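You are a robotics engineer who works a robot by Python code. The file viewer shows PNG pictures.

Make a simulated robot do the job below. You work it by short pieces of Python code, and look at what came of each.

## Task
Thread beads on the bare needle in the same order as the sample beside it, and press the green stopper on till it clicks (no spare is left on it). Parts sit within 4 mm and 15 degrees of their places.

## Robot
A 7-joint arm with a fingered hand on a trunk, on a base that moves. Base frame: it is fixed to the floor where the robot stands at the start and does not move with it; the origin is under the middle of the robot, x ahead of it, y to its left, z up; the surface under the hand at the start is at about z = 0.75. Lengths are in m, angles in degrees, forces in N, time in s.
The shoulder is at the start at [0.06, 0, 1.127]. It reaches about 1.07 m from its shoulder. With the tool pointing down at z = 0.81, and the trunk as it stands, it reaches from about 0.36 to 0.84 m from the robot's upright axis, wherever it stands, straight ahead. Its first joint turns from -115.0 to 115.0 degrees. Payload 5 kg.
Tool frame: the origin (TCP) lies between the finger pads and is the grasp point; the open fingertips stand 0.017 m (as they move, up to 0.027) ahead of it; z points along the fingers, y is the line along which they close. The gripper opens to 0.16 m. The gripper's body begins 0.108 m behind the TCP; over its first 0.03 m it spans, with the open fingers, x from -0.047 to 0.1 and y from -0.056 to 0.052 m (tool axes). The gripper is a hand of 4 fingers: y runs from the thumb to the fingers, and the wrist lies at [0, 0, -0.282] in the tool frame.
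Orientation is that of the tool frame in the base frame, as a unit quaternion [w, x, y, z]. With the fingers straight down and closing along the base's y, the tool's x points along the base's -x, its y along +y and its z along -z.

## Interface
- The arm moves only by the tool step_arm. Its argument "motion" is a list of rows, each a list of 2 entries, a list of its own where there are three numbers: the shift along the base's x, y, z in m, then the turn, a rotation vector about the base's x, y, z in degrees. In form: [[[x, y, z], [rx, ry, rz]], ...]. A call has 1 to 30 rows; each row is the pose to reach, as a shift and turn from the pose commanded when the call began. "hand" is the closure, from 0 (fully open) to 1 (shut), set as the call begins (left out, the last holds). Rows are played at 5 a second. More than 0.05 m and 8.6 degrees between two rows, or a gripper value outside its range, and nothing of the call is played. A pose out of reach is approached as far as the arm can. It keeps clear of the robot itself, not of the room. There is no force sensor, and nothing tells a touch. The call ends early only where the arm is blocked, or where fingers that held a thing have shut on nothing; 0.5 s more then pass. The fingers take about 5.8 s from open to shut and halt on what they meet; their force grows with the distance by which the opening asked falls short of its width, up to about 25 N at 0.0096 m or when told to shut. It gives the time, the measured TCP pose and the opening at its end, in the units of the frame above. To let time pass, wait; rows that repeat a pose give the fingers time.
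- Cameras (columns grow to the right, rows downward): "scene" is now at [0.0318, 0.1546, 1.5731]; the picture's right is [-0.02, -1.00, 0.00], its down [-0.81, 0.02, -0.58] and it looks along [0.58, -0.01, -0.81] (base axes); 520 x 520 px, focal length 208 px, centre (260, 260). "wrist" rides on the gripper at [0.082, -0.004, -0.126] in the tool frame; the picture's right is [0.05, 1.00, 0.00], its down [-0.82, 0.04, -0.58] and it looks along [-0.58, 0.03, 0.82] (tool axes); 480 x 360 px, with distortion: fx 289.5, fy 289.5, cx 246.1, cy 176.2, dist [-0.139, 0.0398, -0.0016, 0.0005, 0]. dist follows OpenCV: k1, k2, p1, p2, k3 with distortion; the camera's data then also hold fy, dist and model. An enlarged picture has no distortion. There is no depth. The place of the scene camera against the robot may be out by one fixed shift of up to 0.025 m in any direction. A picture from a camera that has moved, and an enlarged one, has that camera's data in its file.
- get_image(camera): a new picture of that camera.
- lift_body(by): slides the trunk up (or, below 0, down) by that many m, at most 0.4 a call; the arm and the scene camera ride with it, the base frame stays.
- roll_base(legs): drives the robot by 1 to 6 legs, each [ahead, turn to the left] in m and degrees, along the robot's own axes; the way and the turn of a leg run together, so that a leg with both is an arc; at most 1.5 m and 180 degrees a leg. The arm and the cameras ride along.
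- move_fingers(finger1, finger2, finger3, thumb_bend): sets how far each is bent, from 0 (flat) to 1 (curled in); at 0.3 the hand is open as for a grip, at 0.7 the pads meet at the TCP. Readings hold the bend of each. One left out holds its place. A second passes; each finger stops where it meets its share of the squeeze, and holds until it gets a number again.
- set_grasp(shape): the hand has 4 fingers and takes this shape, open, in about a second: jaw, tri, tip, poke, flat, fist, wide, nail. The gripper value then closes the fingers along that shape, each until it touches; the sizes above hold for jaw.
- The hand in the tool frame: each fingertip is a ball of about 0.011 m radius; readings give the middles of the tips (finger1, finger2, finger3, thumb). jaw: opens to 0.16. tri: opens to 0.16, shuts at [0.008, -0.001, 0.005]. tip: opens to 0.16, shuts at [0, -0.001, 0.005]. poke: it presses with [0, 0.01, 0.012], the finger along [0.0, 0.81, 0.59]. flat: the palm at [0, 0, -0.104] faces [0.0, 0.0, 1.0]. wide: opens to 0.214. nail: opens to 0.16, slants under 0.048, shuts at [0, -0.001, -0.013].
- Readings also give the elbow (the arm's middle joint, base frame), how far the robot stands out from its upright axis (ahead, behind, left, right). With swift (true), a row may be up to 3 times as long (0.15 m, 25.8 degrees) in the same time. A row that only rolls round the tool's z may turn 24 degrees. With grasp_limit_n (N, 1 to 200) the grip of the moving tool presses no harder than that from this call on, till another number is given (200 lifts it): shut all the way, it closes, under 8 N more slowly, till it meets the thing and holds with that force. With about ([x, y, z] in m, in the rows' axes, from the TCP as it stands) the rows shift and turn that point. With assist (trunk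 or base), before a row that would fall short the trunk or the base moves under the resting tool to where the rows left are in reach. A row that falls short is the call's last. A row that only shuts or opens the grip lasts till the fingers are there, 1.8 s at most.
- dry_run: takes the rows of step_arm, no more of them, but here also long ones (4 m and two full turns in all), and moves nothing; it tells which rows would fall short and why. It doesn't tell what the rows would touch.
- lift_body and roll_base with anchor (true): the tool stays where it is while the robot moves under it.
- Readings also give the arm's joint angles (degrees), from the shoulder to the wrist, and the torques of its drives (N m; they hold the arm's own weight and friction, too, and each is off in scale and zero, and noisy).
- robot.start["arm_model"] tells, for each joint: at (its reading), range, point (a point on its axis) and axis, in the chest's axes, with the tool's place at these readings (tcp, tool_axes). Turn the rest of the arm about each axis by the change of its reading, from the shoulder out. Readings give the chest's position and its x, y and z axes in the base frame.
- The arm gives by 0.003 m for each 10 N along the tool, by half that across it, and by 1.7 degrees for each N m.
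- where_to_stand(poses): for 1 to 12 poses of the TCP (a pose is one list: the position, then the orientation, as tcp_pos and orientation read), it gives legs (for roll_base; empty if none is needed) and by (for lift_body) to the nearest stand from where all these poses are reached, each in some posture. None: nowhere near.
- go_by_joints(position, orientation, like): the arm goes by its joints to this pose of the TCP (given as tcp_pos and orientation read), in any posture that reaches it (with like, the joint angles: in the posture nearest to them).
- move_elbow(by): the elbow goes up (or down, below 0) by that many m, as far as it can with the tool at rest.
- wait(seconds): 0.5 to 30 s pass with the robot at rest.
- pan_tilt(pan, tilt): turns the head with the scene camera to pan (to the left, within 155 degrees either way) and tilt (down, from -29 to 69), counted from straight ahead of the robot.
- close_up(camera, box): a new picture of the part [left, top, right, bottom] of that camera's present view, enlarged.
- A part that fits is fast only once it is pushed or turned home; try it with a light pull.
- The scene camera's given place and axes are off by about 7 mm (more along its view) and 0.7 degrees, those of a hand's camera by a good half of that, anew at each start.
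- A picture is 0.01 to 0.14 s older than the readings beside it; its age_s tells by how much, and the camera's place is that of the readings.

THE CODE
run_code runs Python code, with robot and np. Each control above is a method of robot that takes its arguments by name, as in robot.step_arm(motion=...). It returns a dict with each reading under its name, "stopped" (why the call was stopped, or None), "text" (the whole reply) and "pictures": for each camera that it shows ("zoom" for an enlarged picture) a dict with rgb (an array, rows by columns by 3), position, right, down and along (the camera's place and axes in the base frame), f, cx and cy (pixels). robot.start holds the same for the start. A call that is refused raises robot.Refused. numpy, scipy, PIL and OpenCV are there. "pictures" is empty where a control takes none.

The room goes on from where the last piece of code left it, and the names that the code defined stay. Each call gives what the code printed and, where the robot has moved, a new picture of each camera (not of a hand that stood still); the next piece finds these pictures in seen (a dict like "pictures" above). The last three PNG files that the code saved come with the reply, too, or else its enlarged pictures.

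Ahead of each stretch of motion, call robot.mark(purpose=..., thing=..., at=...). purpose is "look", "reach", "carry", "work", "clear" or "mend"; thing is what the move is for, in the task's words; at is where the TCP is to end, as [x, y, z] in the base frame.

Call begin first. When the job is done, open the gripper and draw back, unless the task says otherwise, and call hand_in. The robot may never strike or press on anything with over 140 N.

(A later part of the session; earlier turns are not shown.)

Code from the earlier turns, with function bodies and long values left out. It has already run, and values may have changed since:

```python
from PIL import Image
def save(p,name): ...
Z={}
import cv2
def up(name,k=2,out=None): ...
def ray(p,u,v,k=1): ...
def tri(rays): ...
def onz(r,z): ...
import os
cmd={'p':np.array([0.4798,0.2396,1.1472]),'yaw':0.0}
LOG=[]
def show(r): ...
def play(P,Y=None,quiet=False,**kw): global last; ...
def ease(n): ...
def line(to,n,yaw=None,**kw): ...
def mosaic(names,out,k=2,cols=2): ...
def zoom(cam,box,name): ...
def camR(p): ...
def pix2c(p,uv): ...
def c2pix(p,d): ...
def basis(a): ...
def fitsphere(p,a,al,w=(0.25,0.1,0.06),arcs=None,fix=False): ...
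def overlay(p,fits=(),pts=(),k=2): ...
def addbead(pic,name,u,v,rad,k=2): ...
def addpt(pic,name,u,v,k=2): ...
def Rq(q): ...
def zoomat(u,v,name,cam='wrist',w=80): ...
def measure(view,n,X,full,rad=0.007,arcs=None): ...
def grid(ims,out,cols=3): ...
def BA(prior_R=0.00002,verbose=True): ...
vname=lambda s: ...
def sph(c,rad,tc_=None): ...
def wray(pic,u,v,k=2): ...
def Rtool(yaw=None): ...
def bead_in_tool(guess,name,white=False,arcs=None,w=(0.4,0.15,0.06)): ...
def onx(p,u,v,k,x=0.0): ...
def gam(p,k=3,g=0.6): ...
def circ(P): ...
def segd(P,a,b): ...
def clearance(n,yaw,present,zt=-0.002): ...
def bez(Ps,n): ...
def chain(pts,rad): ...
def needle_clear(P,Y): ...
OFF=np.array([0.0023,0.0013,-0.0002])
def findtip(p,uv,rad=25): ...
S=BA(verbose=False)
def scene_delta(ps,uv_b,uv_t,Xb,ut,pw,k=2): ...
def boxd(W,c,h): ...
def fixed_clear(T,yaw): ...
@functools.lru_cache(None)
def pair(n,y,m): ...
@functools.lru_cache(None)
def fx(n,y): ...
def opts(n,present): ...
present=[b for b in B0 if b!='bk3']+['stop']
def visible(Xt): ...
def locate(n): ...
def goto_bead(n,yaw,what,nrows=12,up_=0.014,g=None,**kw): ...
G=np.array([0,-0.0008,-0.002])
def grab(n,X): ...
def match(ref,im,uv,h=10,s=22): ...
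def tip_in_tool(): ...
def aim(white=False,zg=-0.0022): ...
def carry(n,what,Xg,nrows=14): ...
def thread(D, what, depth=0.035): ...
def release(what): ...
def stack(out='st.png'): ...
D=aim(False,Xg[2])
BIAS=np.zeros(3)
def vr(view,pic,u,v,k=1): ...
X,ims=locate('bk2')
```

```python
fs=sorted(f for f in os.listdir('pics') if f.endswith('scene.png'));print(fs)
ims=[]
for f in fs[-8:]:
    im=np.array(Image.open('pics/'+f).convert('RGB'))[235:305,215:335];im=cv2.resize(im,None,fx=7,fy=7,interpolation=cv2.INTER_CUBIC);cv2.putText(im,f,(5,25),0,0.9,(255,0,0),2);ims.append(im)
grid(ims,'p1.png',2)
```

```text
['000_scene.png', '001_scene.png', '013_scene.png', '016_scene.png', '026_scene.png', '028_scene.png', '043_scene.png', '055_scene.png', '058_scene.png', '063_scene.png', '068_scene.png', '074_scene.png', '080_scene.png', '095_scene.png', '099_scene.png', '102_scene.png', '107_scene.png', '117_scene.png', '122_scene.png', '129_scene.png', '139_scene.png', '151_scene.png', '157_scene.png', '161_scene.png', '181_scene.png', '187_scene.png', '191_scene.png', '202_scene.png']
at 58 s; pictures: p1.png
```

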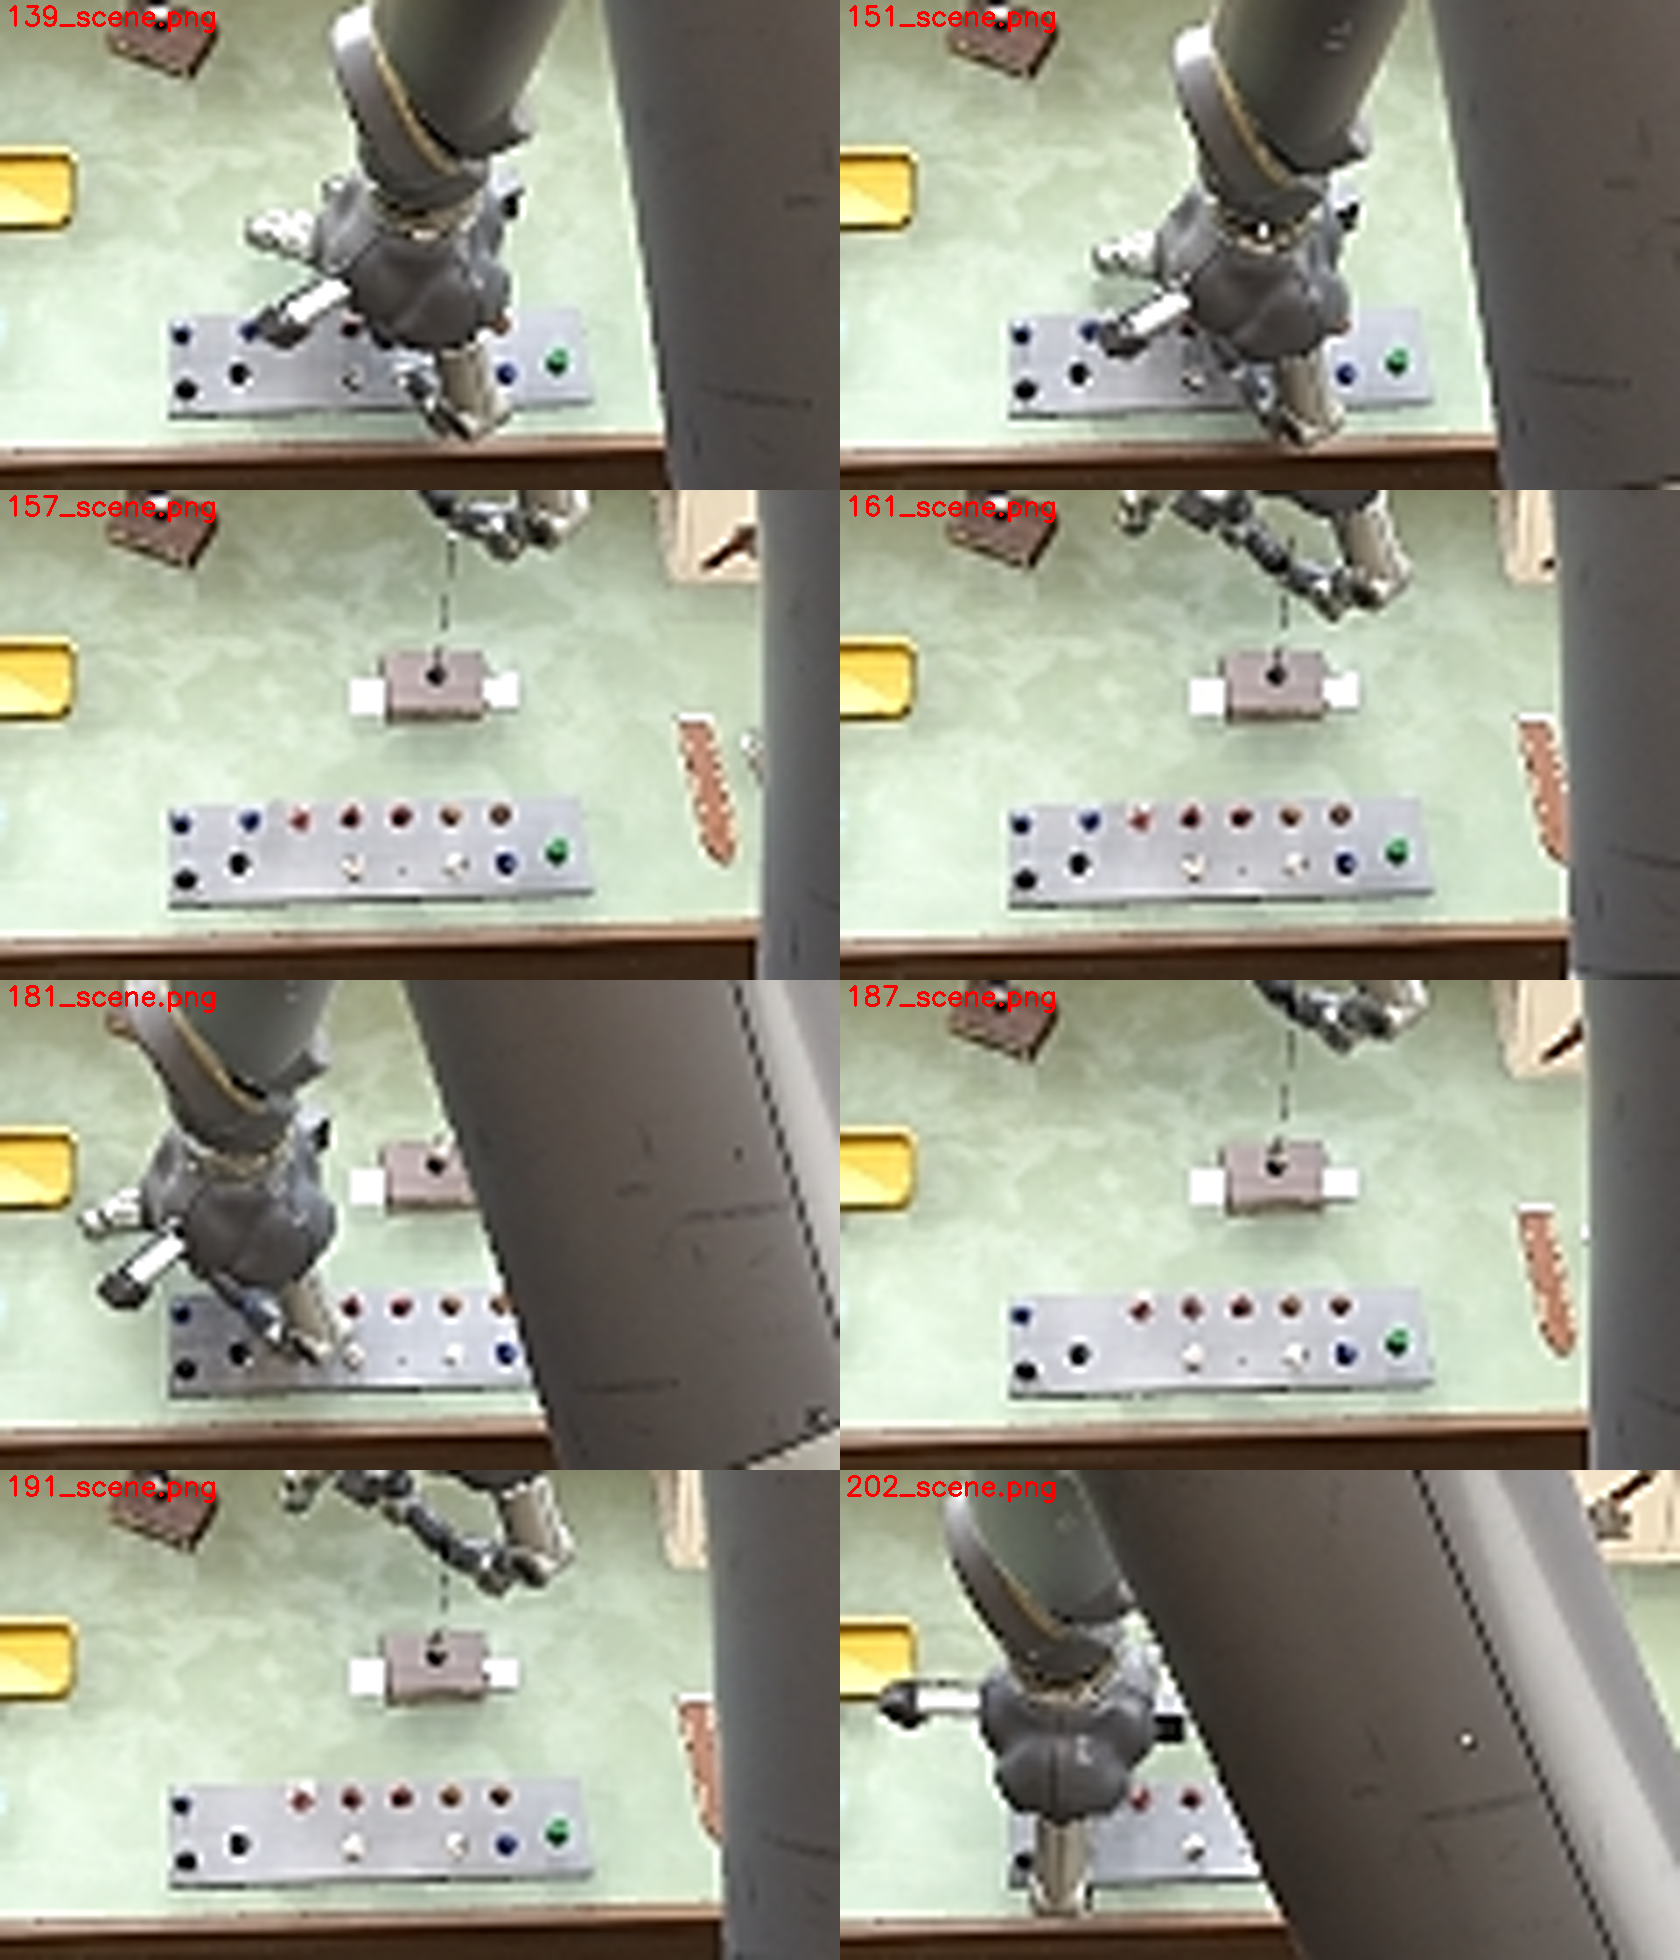

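```python
Image.fromarray(gam(zoom('scene',[310,170,470,330],'tmp'),3,0.8)).save('p1.png')
Image.fromarray(gam(zoom('scene',[45,170,205,330],'tmp'),3,0.8)).save('p2.png')
grid([gam(zoom('wrist',b,'tmp'),2,0.55) for b in ([0,0,240,180],[240,0,480,180],[0,180,240,360],[240,180,480,360])],'p3.png',2)
print(LOG[-1][1]['text']); print(LOG[-2][1]['text'])
```

```text
t: 58.2
tcp_pos: [0.4718, 0.1935, 0.7762]
orientation: [0.002, 0.749, 0.663, -0.001]
opening: 0.0204
shape: nail
bend: [0.01, 0.7, 0.02, 0.55]
fingertips: [[0.0299, 0.1238, -0.0143], [-0.0002, 0.0212, -0.0112], [-0.0304, 0.124, -0.0154], [0.0004, -0.023, -0.0141]]
joint angles: [-34.6, 38.9, -10.6, 119.6, 10.0, 26.7, 11.1]
joint torques: [1.57, -23.19, -1.59, -5.77, 0.14, -0.01, 0.28]
elbow: [0.2885, 0.1495, 1.4016]
joints allow a turn about the tool's z of: [220.0, -240.0]
trunk travel left (down, up): [-0.736, 0.254]
robot x, y, heading: [-0.0012, -0.0003, -0.2]
stands out: [0.615, 0.302, 0.345, 0.345]
chest position: [-0.0002, 0.0004, 1.1273]
chest axes: [[1.0, 0.0, -0.0001], [0.0, 1.0, -0.0001], [0.0001, 0.0001, 1.0]]
head pan, tilt: [-1.4, 54.5]
t: 55.2
tcp_pos: [0.6031, 0.0607, 0.8833]
orientation: [0.002, 0.384, 0.923, -0.001]
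opening: 0.0203
shape: nail
bend: [0.03, 0.7, 0.03, 0.55]
fingertips: [[0.0303, 0.1217, -0.0121], [-0.0002, 0.0212, -0.0112], [-0.0304, 0.1247, -0.0141], [0.0004, -0.023, -0.0141]]
joint angles: [-8.7, 34.1, -2.8, 103.0, -11.1, 49.9, -52.9]
joint torques: [1.44, -24.42, 0.1, -9.43, 0.2, 0.08, 0.36]
elbow: [0.307, 0.037, 1.4236]
joints allow a turn about the tool's z of: [310.0, -150.0]
trunk travel left (down, up): [-0.736, 0.254]
robot x, y, heading: [-0.0012, -0.0003, -0.2]
stands out: [0.731, 0.302, 0.345, 0.345]
chest position: [-0.0002, 0.0004, 1.1273]
chest axes: [[1.0, 0.0, -0.0001], [0.0, 1.0, -0.0001], [0.0001, 0.0001, 1.0]]
head pan, tilt: [-1.4, 54.5]
at 58 s; pictures: p1.png, p2.png, p3.png
```

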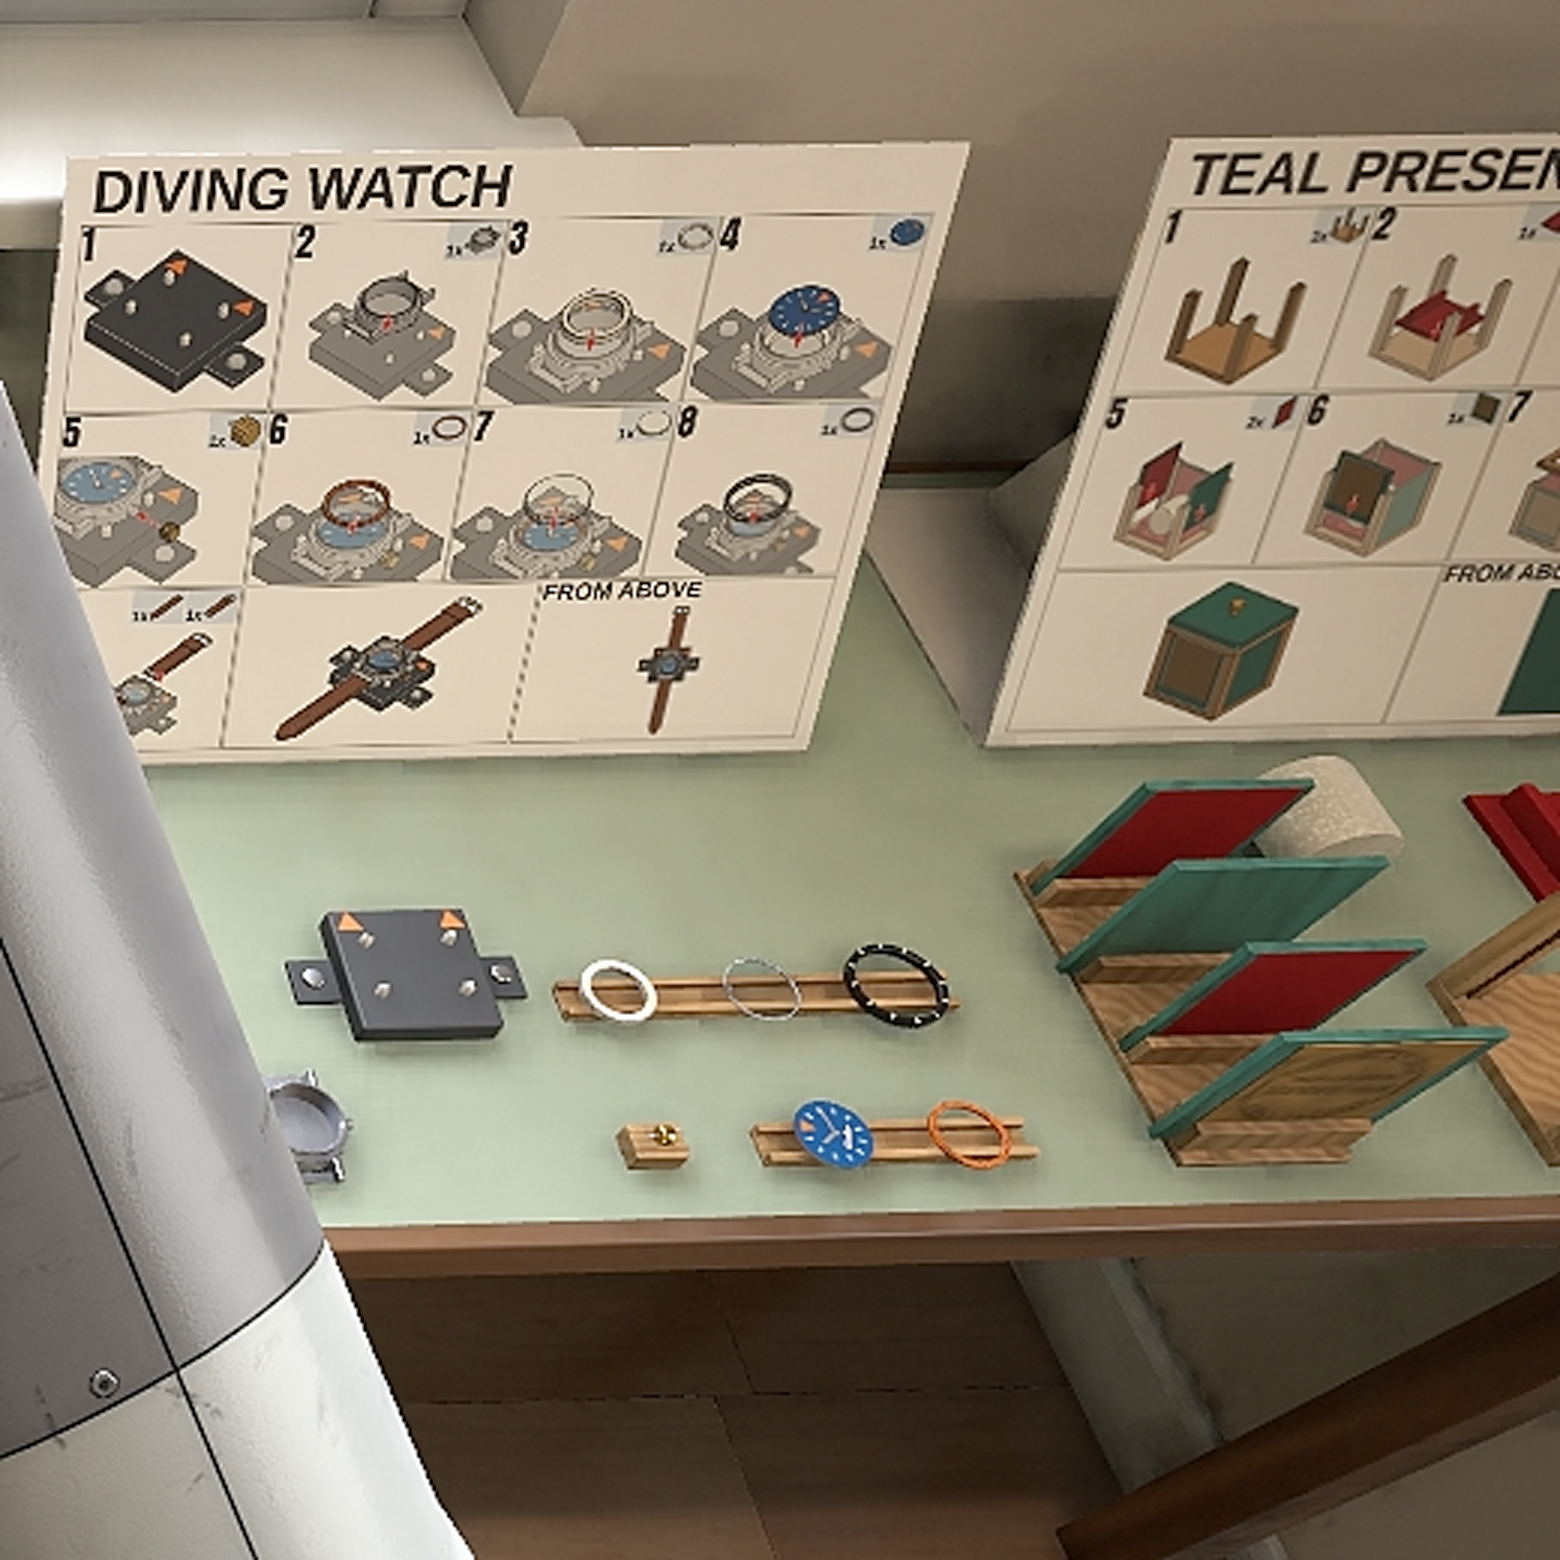

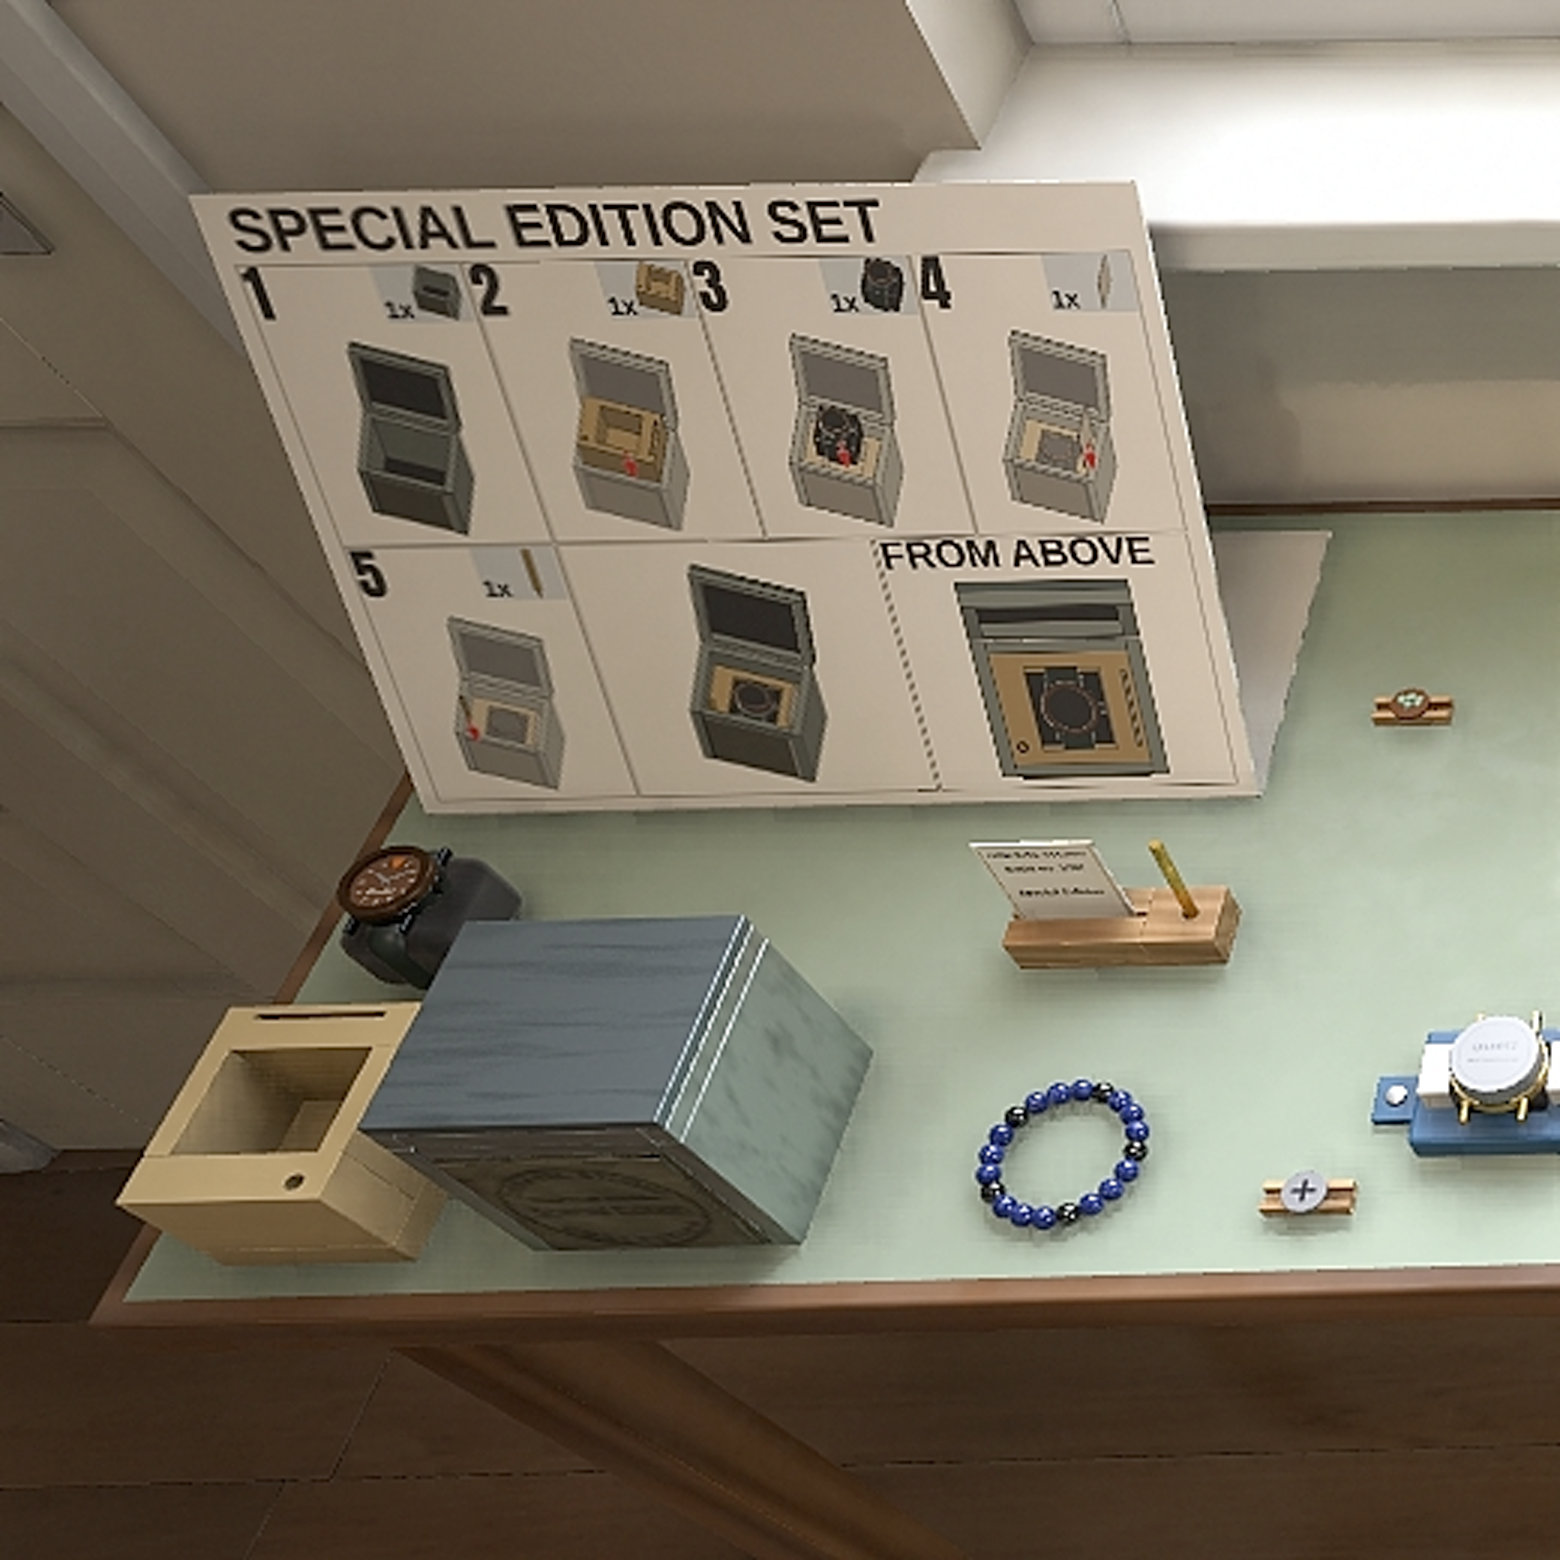

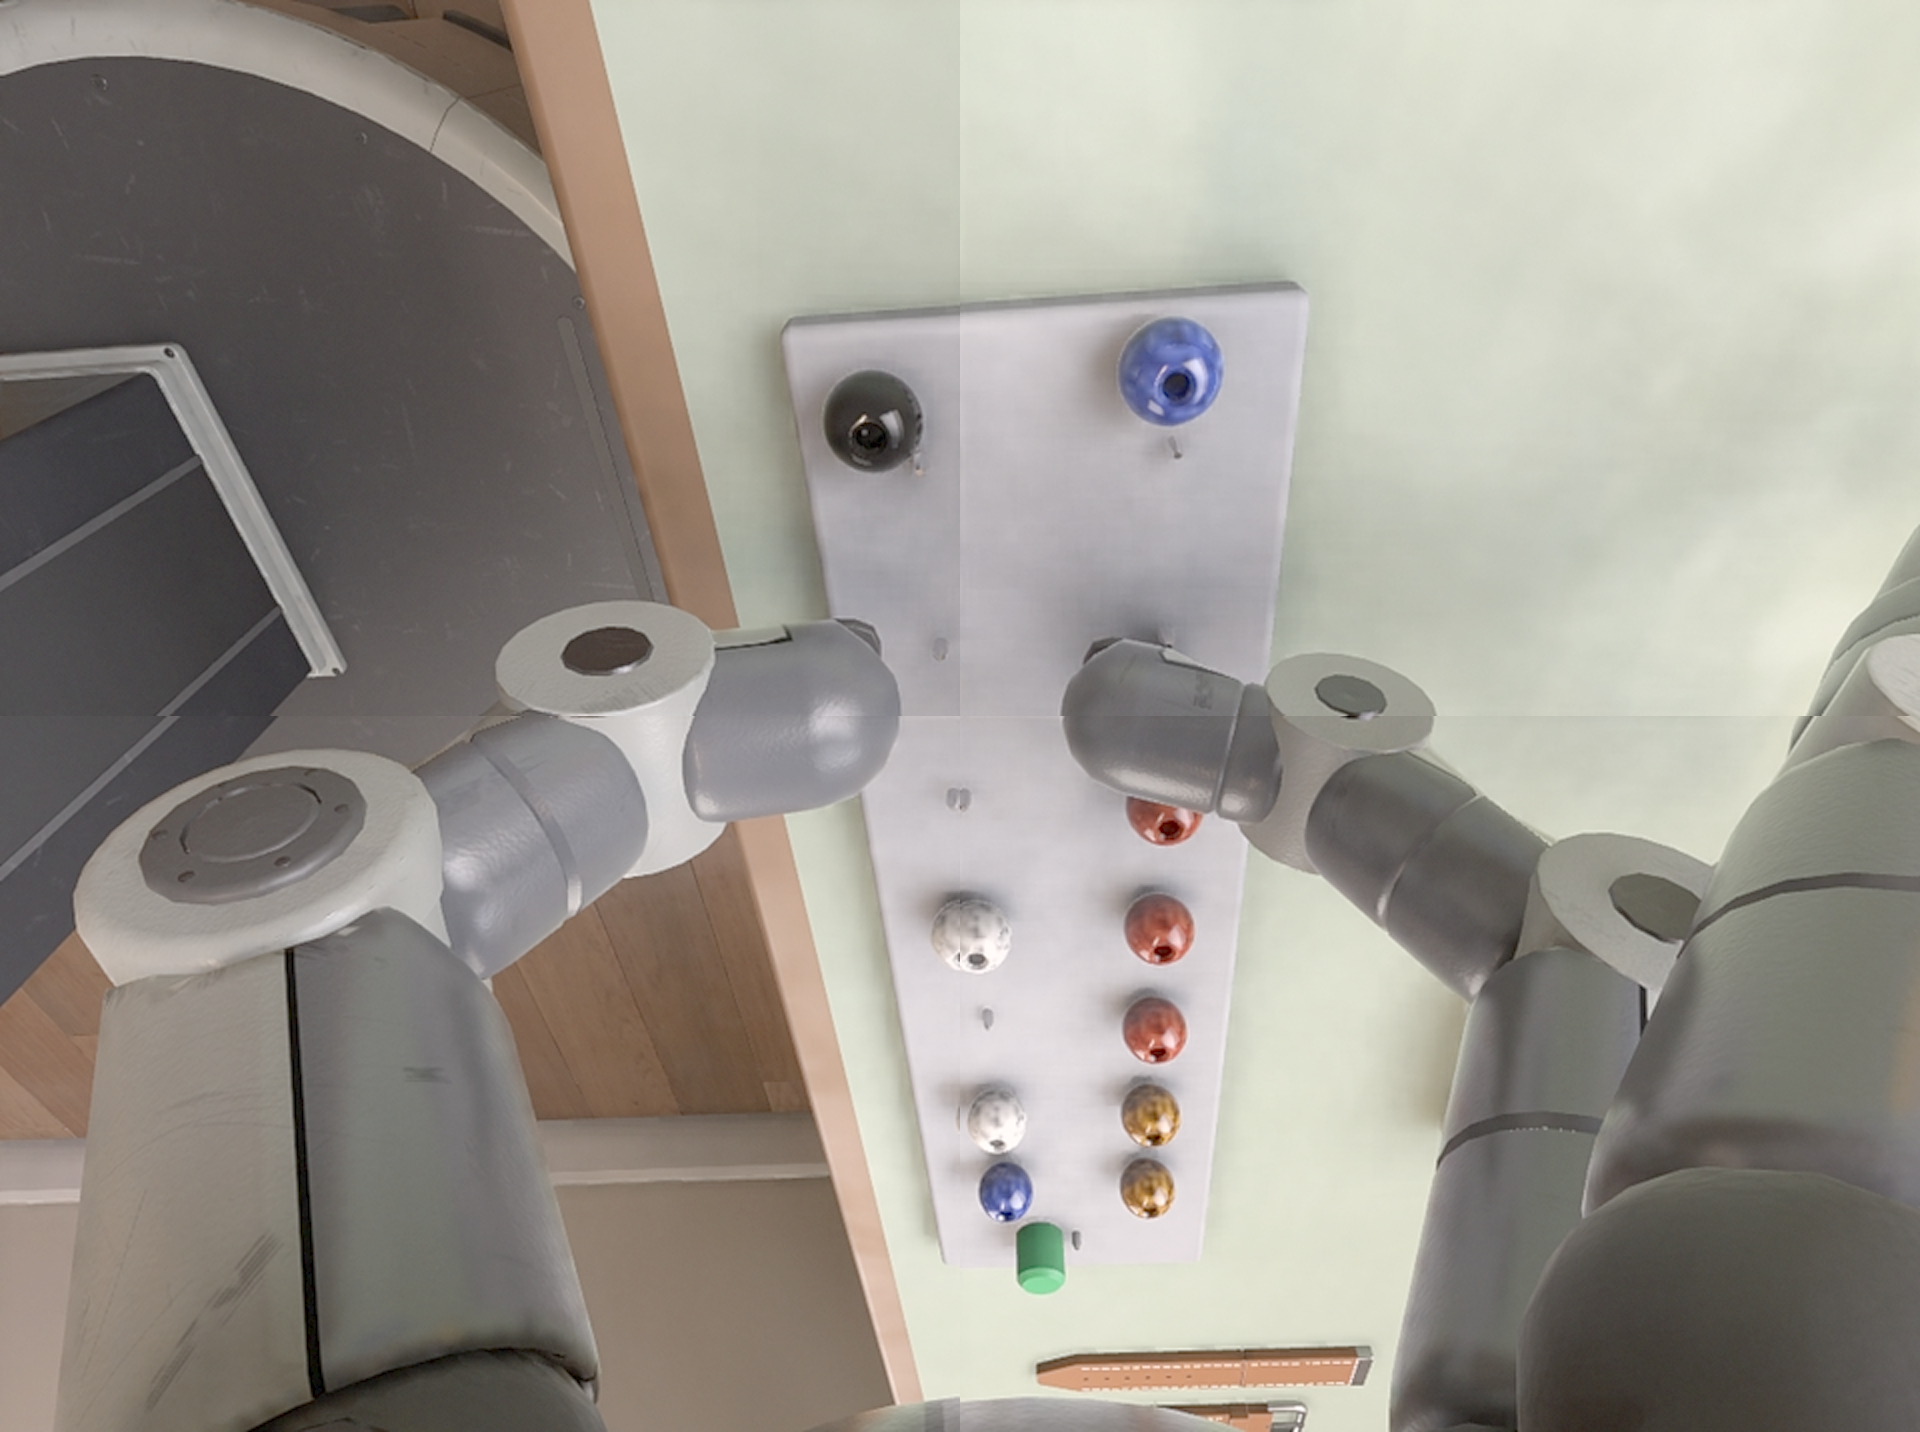

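```python
grid([gam(zoom('wrist',[245,130,325,190],'tmp'),2,0.8),gam(zoom('scene',[238,270,268,300],'tmp2'),2,0.7)],'p1.png',2)
```

```text
at 58 s; pictures: none, as the robot has not moved
```

View /workdir/runs/start0/p1.png

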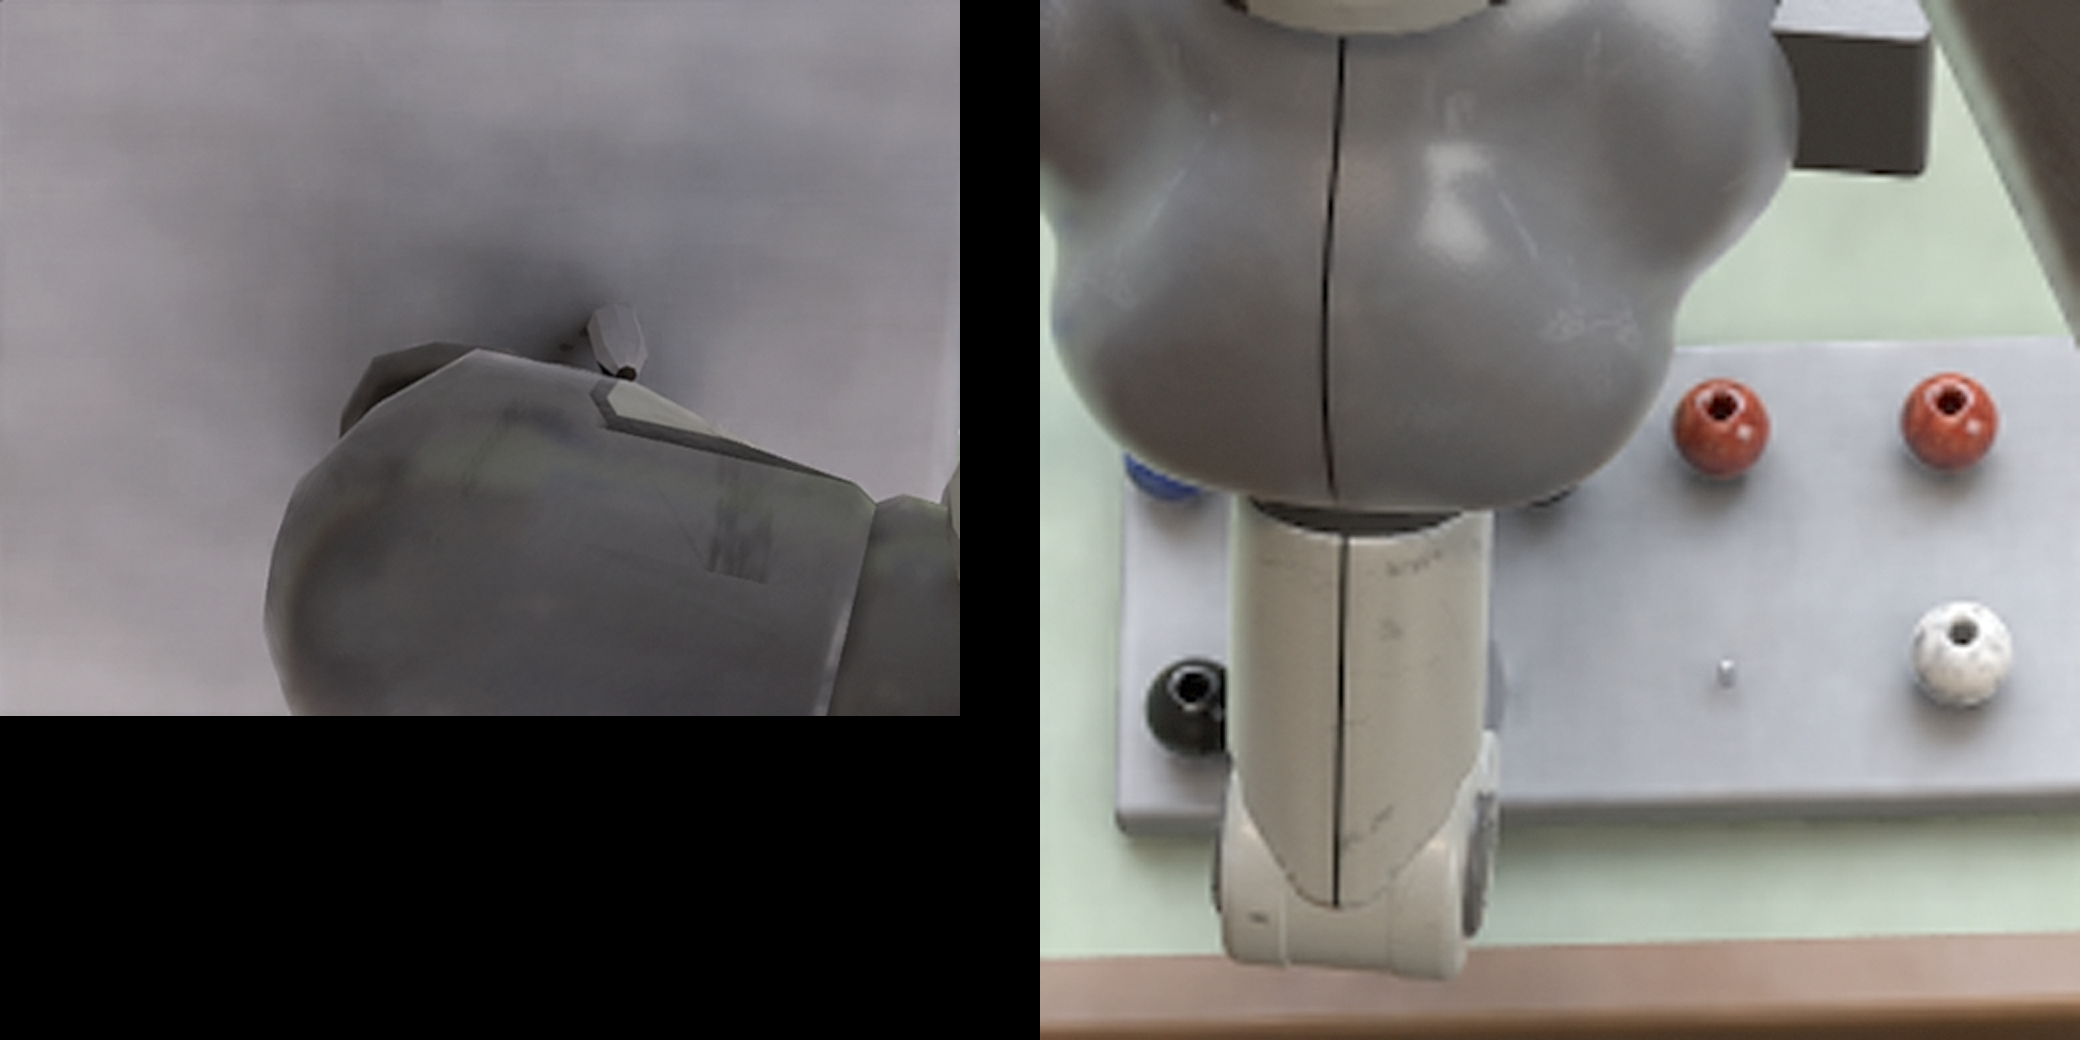

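```python
p=Z['tmp2']
a=onz(ray(p,1721-1040,428,2),S['zb']);b=onz(ray(p,1962-1040,652,2),S['zb']);x=onz(ray(p,1537-1040,458,2),S['zb'])
print(S['red1']-a,S['wh1']-b);S['bk2']=x+(S['red1']-a);print(S['bk2'])
pair.cache_clear();fx.cache_clear()
print(clearance('bk2',-95,present),fx('bk2',-95))
tg=S['bk2']-Rtool(-95)@G+OFF;h=tg+[0,0,0.015]
robot.mark(purpose='reach',thing='black bead',at=list(tg))
r=play(bez([cmd['p'],cmd['p']+[0.004,-0.002,0.008],h+[0,0,0.006],h],4),-97+2*ease(4))
X,ims=locate('bk2');grid(ims,'p1.png',4)
```

```text
[0.0107 0.0009 0.    ] [0.01   0.0011 0.    ]
[0.4949 0.179  0.7635]
[(np.float64(0.010015775183721237), 'red1'), (np.float64(0.022168631024484353), 'red1')] [np.float64(60.05896640595218), np.float64(30.397234740483828), np.float64(8.664197867108756), np.float64(54.06923397386897)]
t 59.5 tcp [0.4982, 0.1799, 0.776] q [0.001, 0.738, 0.674, -0.002] open 0.0204 stopped None
 cmd [0.498  0.1802 0.7763] -95.0 tips [-0.0002, 0.0212, -0.0112] [0.0004, -0.023, -0.0141] J [-31.2, 40.1, -10.3, 116.3, 8.0, 29.1, 7.1] chest [-0.0003, 0.0005, 1.1273]
locate bk2 ['bk2', 'blue1', 'red2', 'bk1', 'wh1', 'red3', 'amb1', 'wh3'] pose err [ 0.0005 -0.0001  0.0001 -0.0035 -0.0007  0.0004] rms 0.54 X [ 0.0001 -0.0011  0.0131]
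at 59 s; pictures: scene, wrist, p1.png
```

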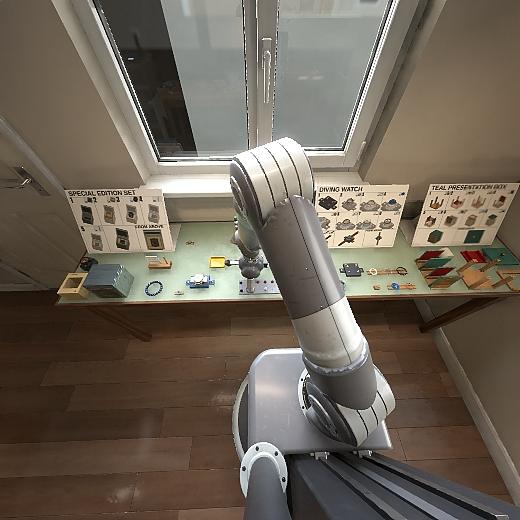

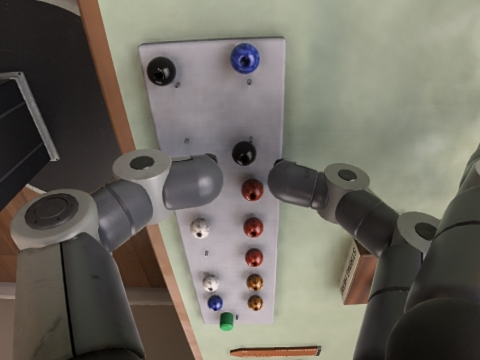

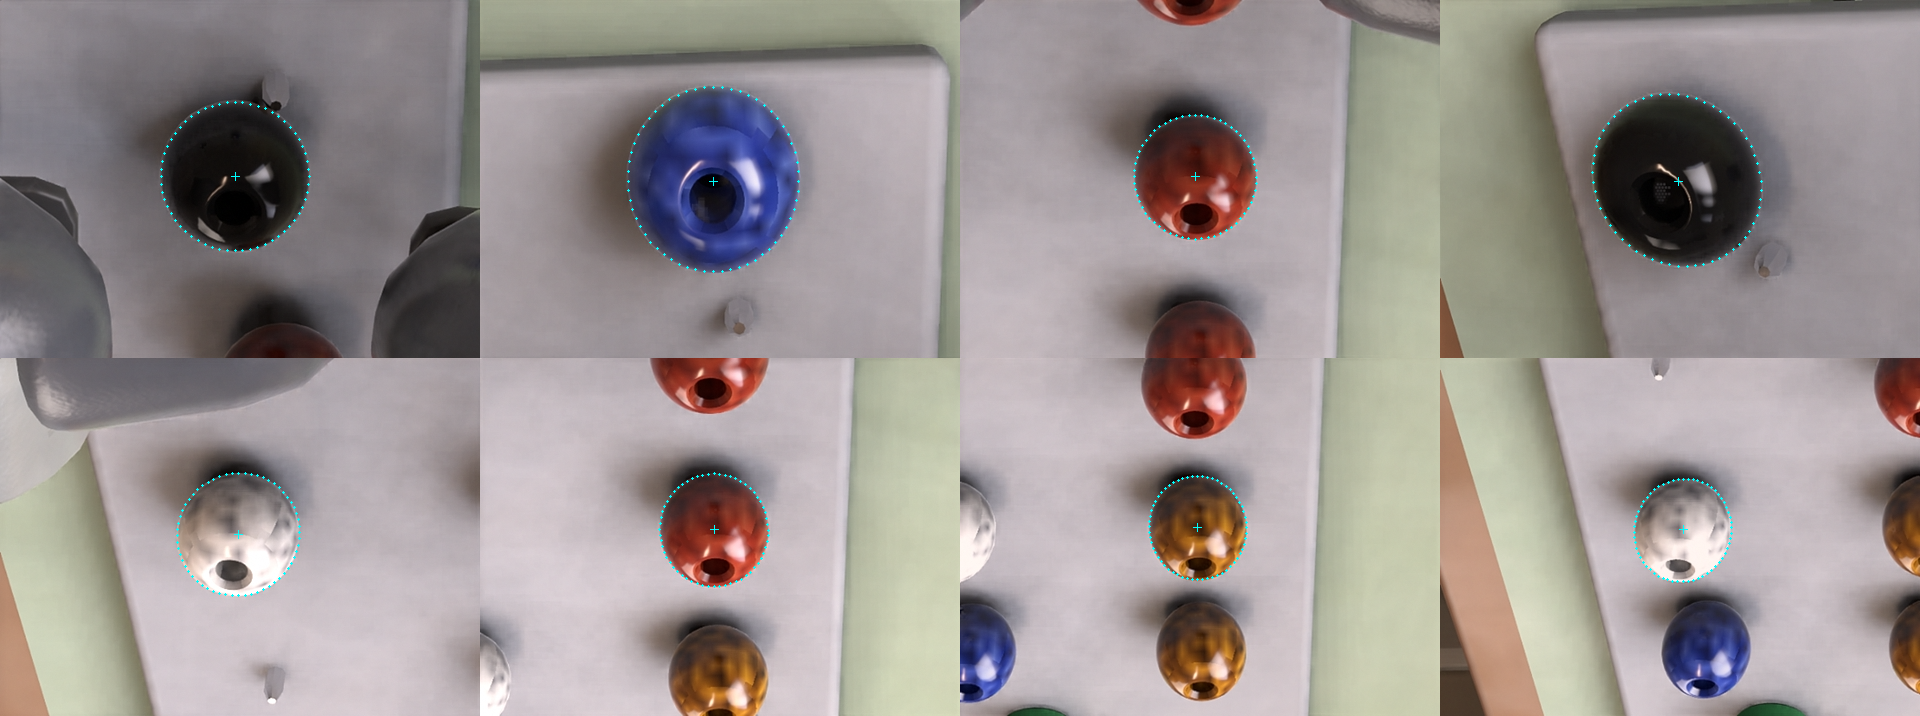

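```python
G=np.array([0,-0.0014,-0.002])
Xg=grab('bk2',X)
```

```text
locate bk2 ['bk2', 'blue1', 'red2', 'bk1', 'wh1', 'red3', 'amb1', 'wh3'] pose err [ 0.0008  0.      0.0002 -0.0039 -0.0007  0.0001] rms 0.57 X [-0.0001 -0.0016 -0.0019]
t 61.9 tcp [0.4983, 0.1793, 0.7619] q [0.001, 0.738, 0.674, -0.002] open 0.0057 stopped None
 cmd [0.4983 0.1803 0.7612] -95.0 tips [-0.0001, 0.012, -0.012] [-0.0003, -0.017, -0.0136] J [-30.6, 42.0, -9.6, 115.8, 8.9, 27.3, 7.2] chest [-0.0002, 0.0005, 1.1273]
[[0.03, 0.1115, -0.0047], [-0.0001, 0.012, -0.012], [-0.0293, 0.1144, -0.0057], [-0.0003, -0.017, -0.0136]]
at 62 s; pictures: scene, wrist, o.png
```

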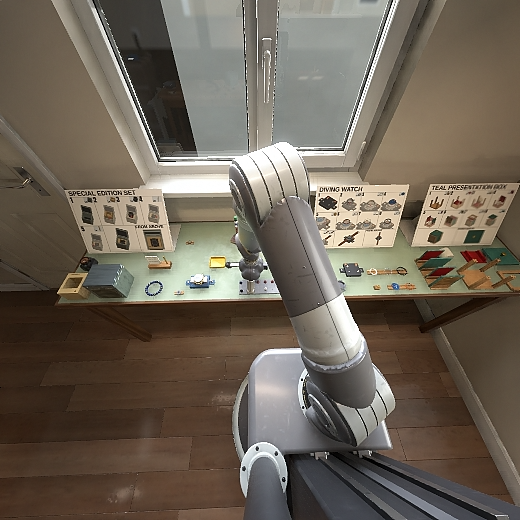

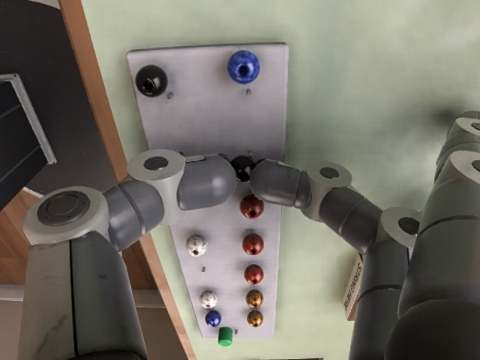

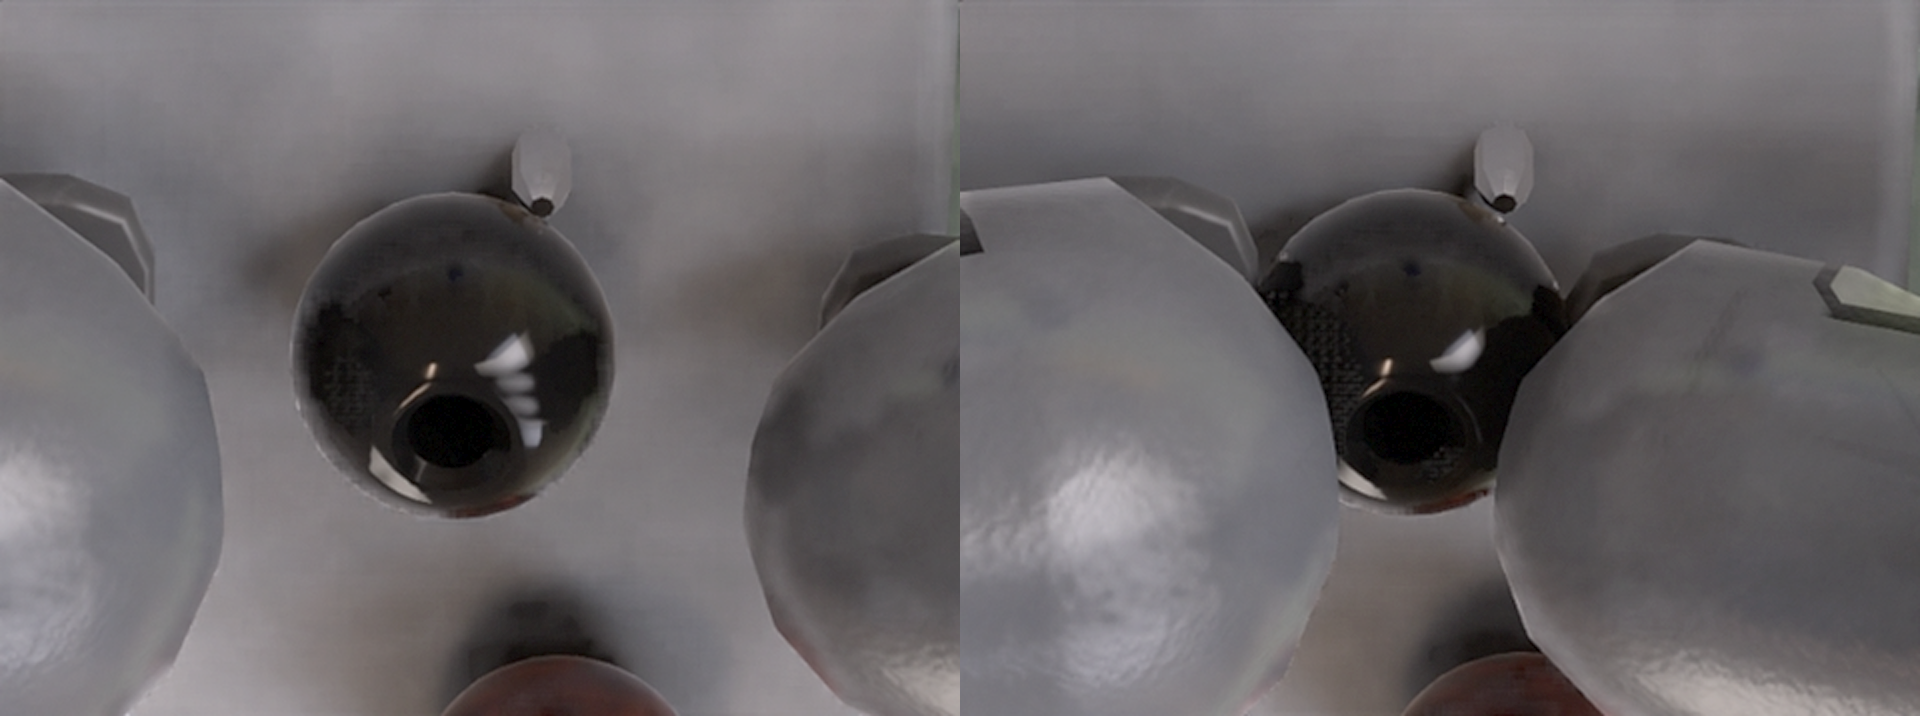

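```python
HOV=np.array([0.6037,0.0619,0.9345])
r=carry('bk2','black bead',Xg);D=aim(False,Xg[2]);stack()
```

```text
needle clearance [69. 68. 69. 72. 76. 80. 81. 83. 77. 58. 40. 27. 19. 16.] 6.799398948159265
t 65.2 tcp [0.6028, 0.0623, 0.9375] q [0.002, 0.384, 0.923, 0.001] open 0.0051 stopped None
 cmd [0.6037 0.0619 0.9345] -45.0 tips [-0.0001, 0.012, -0.012] [-0.0003, -0.017, -0.0136] J [-11.0, 29.0, -5.7, 102.2, -11.5, 57.0, -56.6] chest [-0.0005, 0.0005, 1.127]
feat 8 rms 0.56 rot [ 0.0013 -0.0007 -0.0007] tip in tool [-0.0017  0.0001  0.018 ]
tmp inl 0.99 bead in tool [ 0.0005 -0.0018 -0.0024] cam [0.539  0.1162 1.0624]
bead [ 0.0004 -0.0018 -0.0023] delta [ 0.003  -0.0002 -0.0203]
at 65 s; pictures: scene, wrist, o.png, st.png
```

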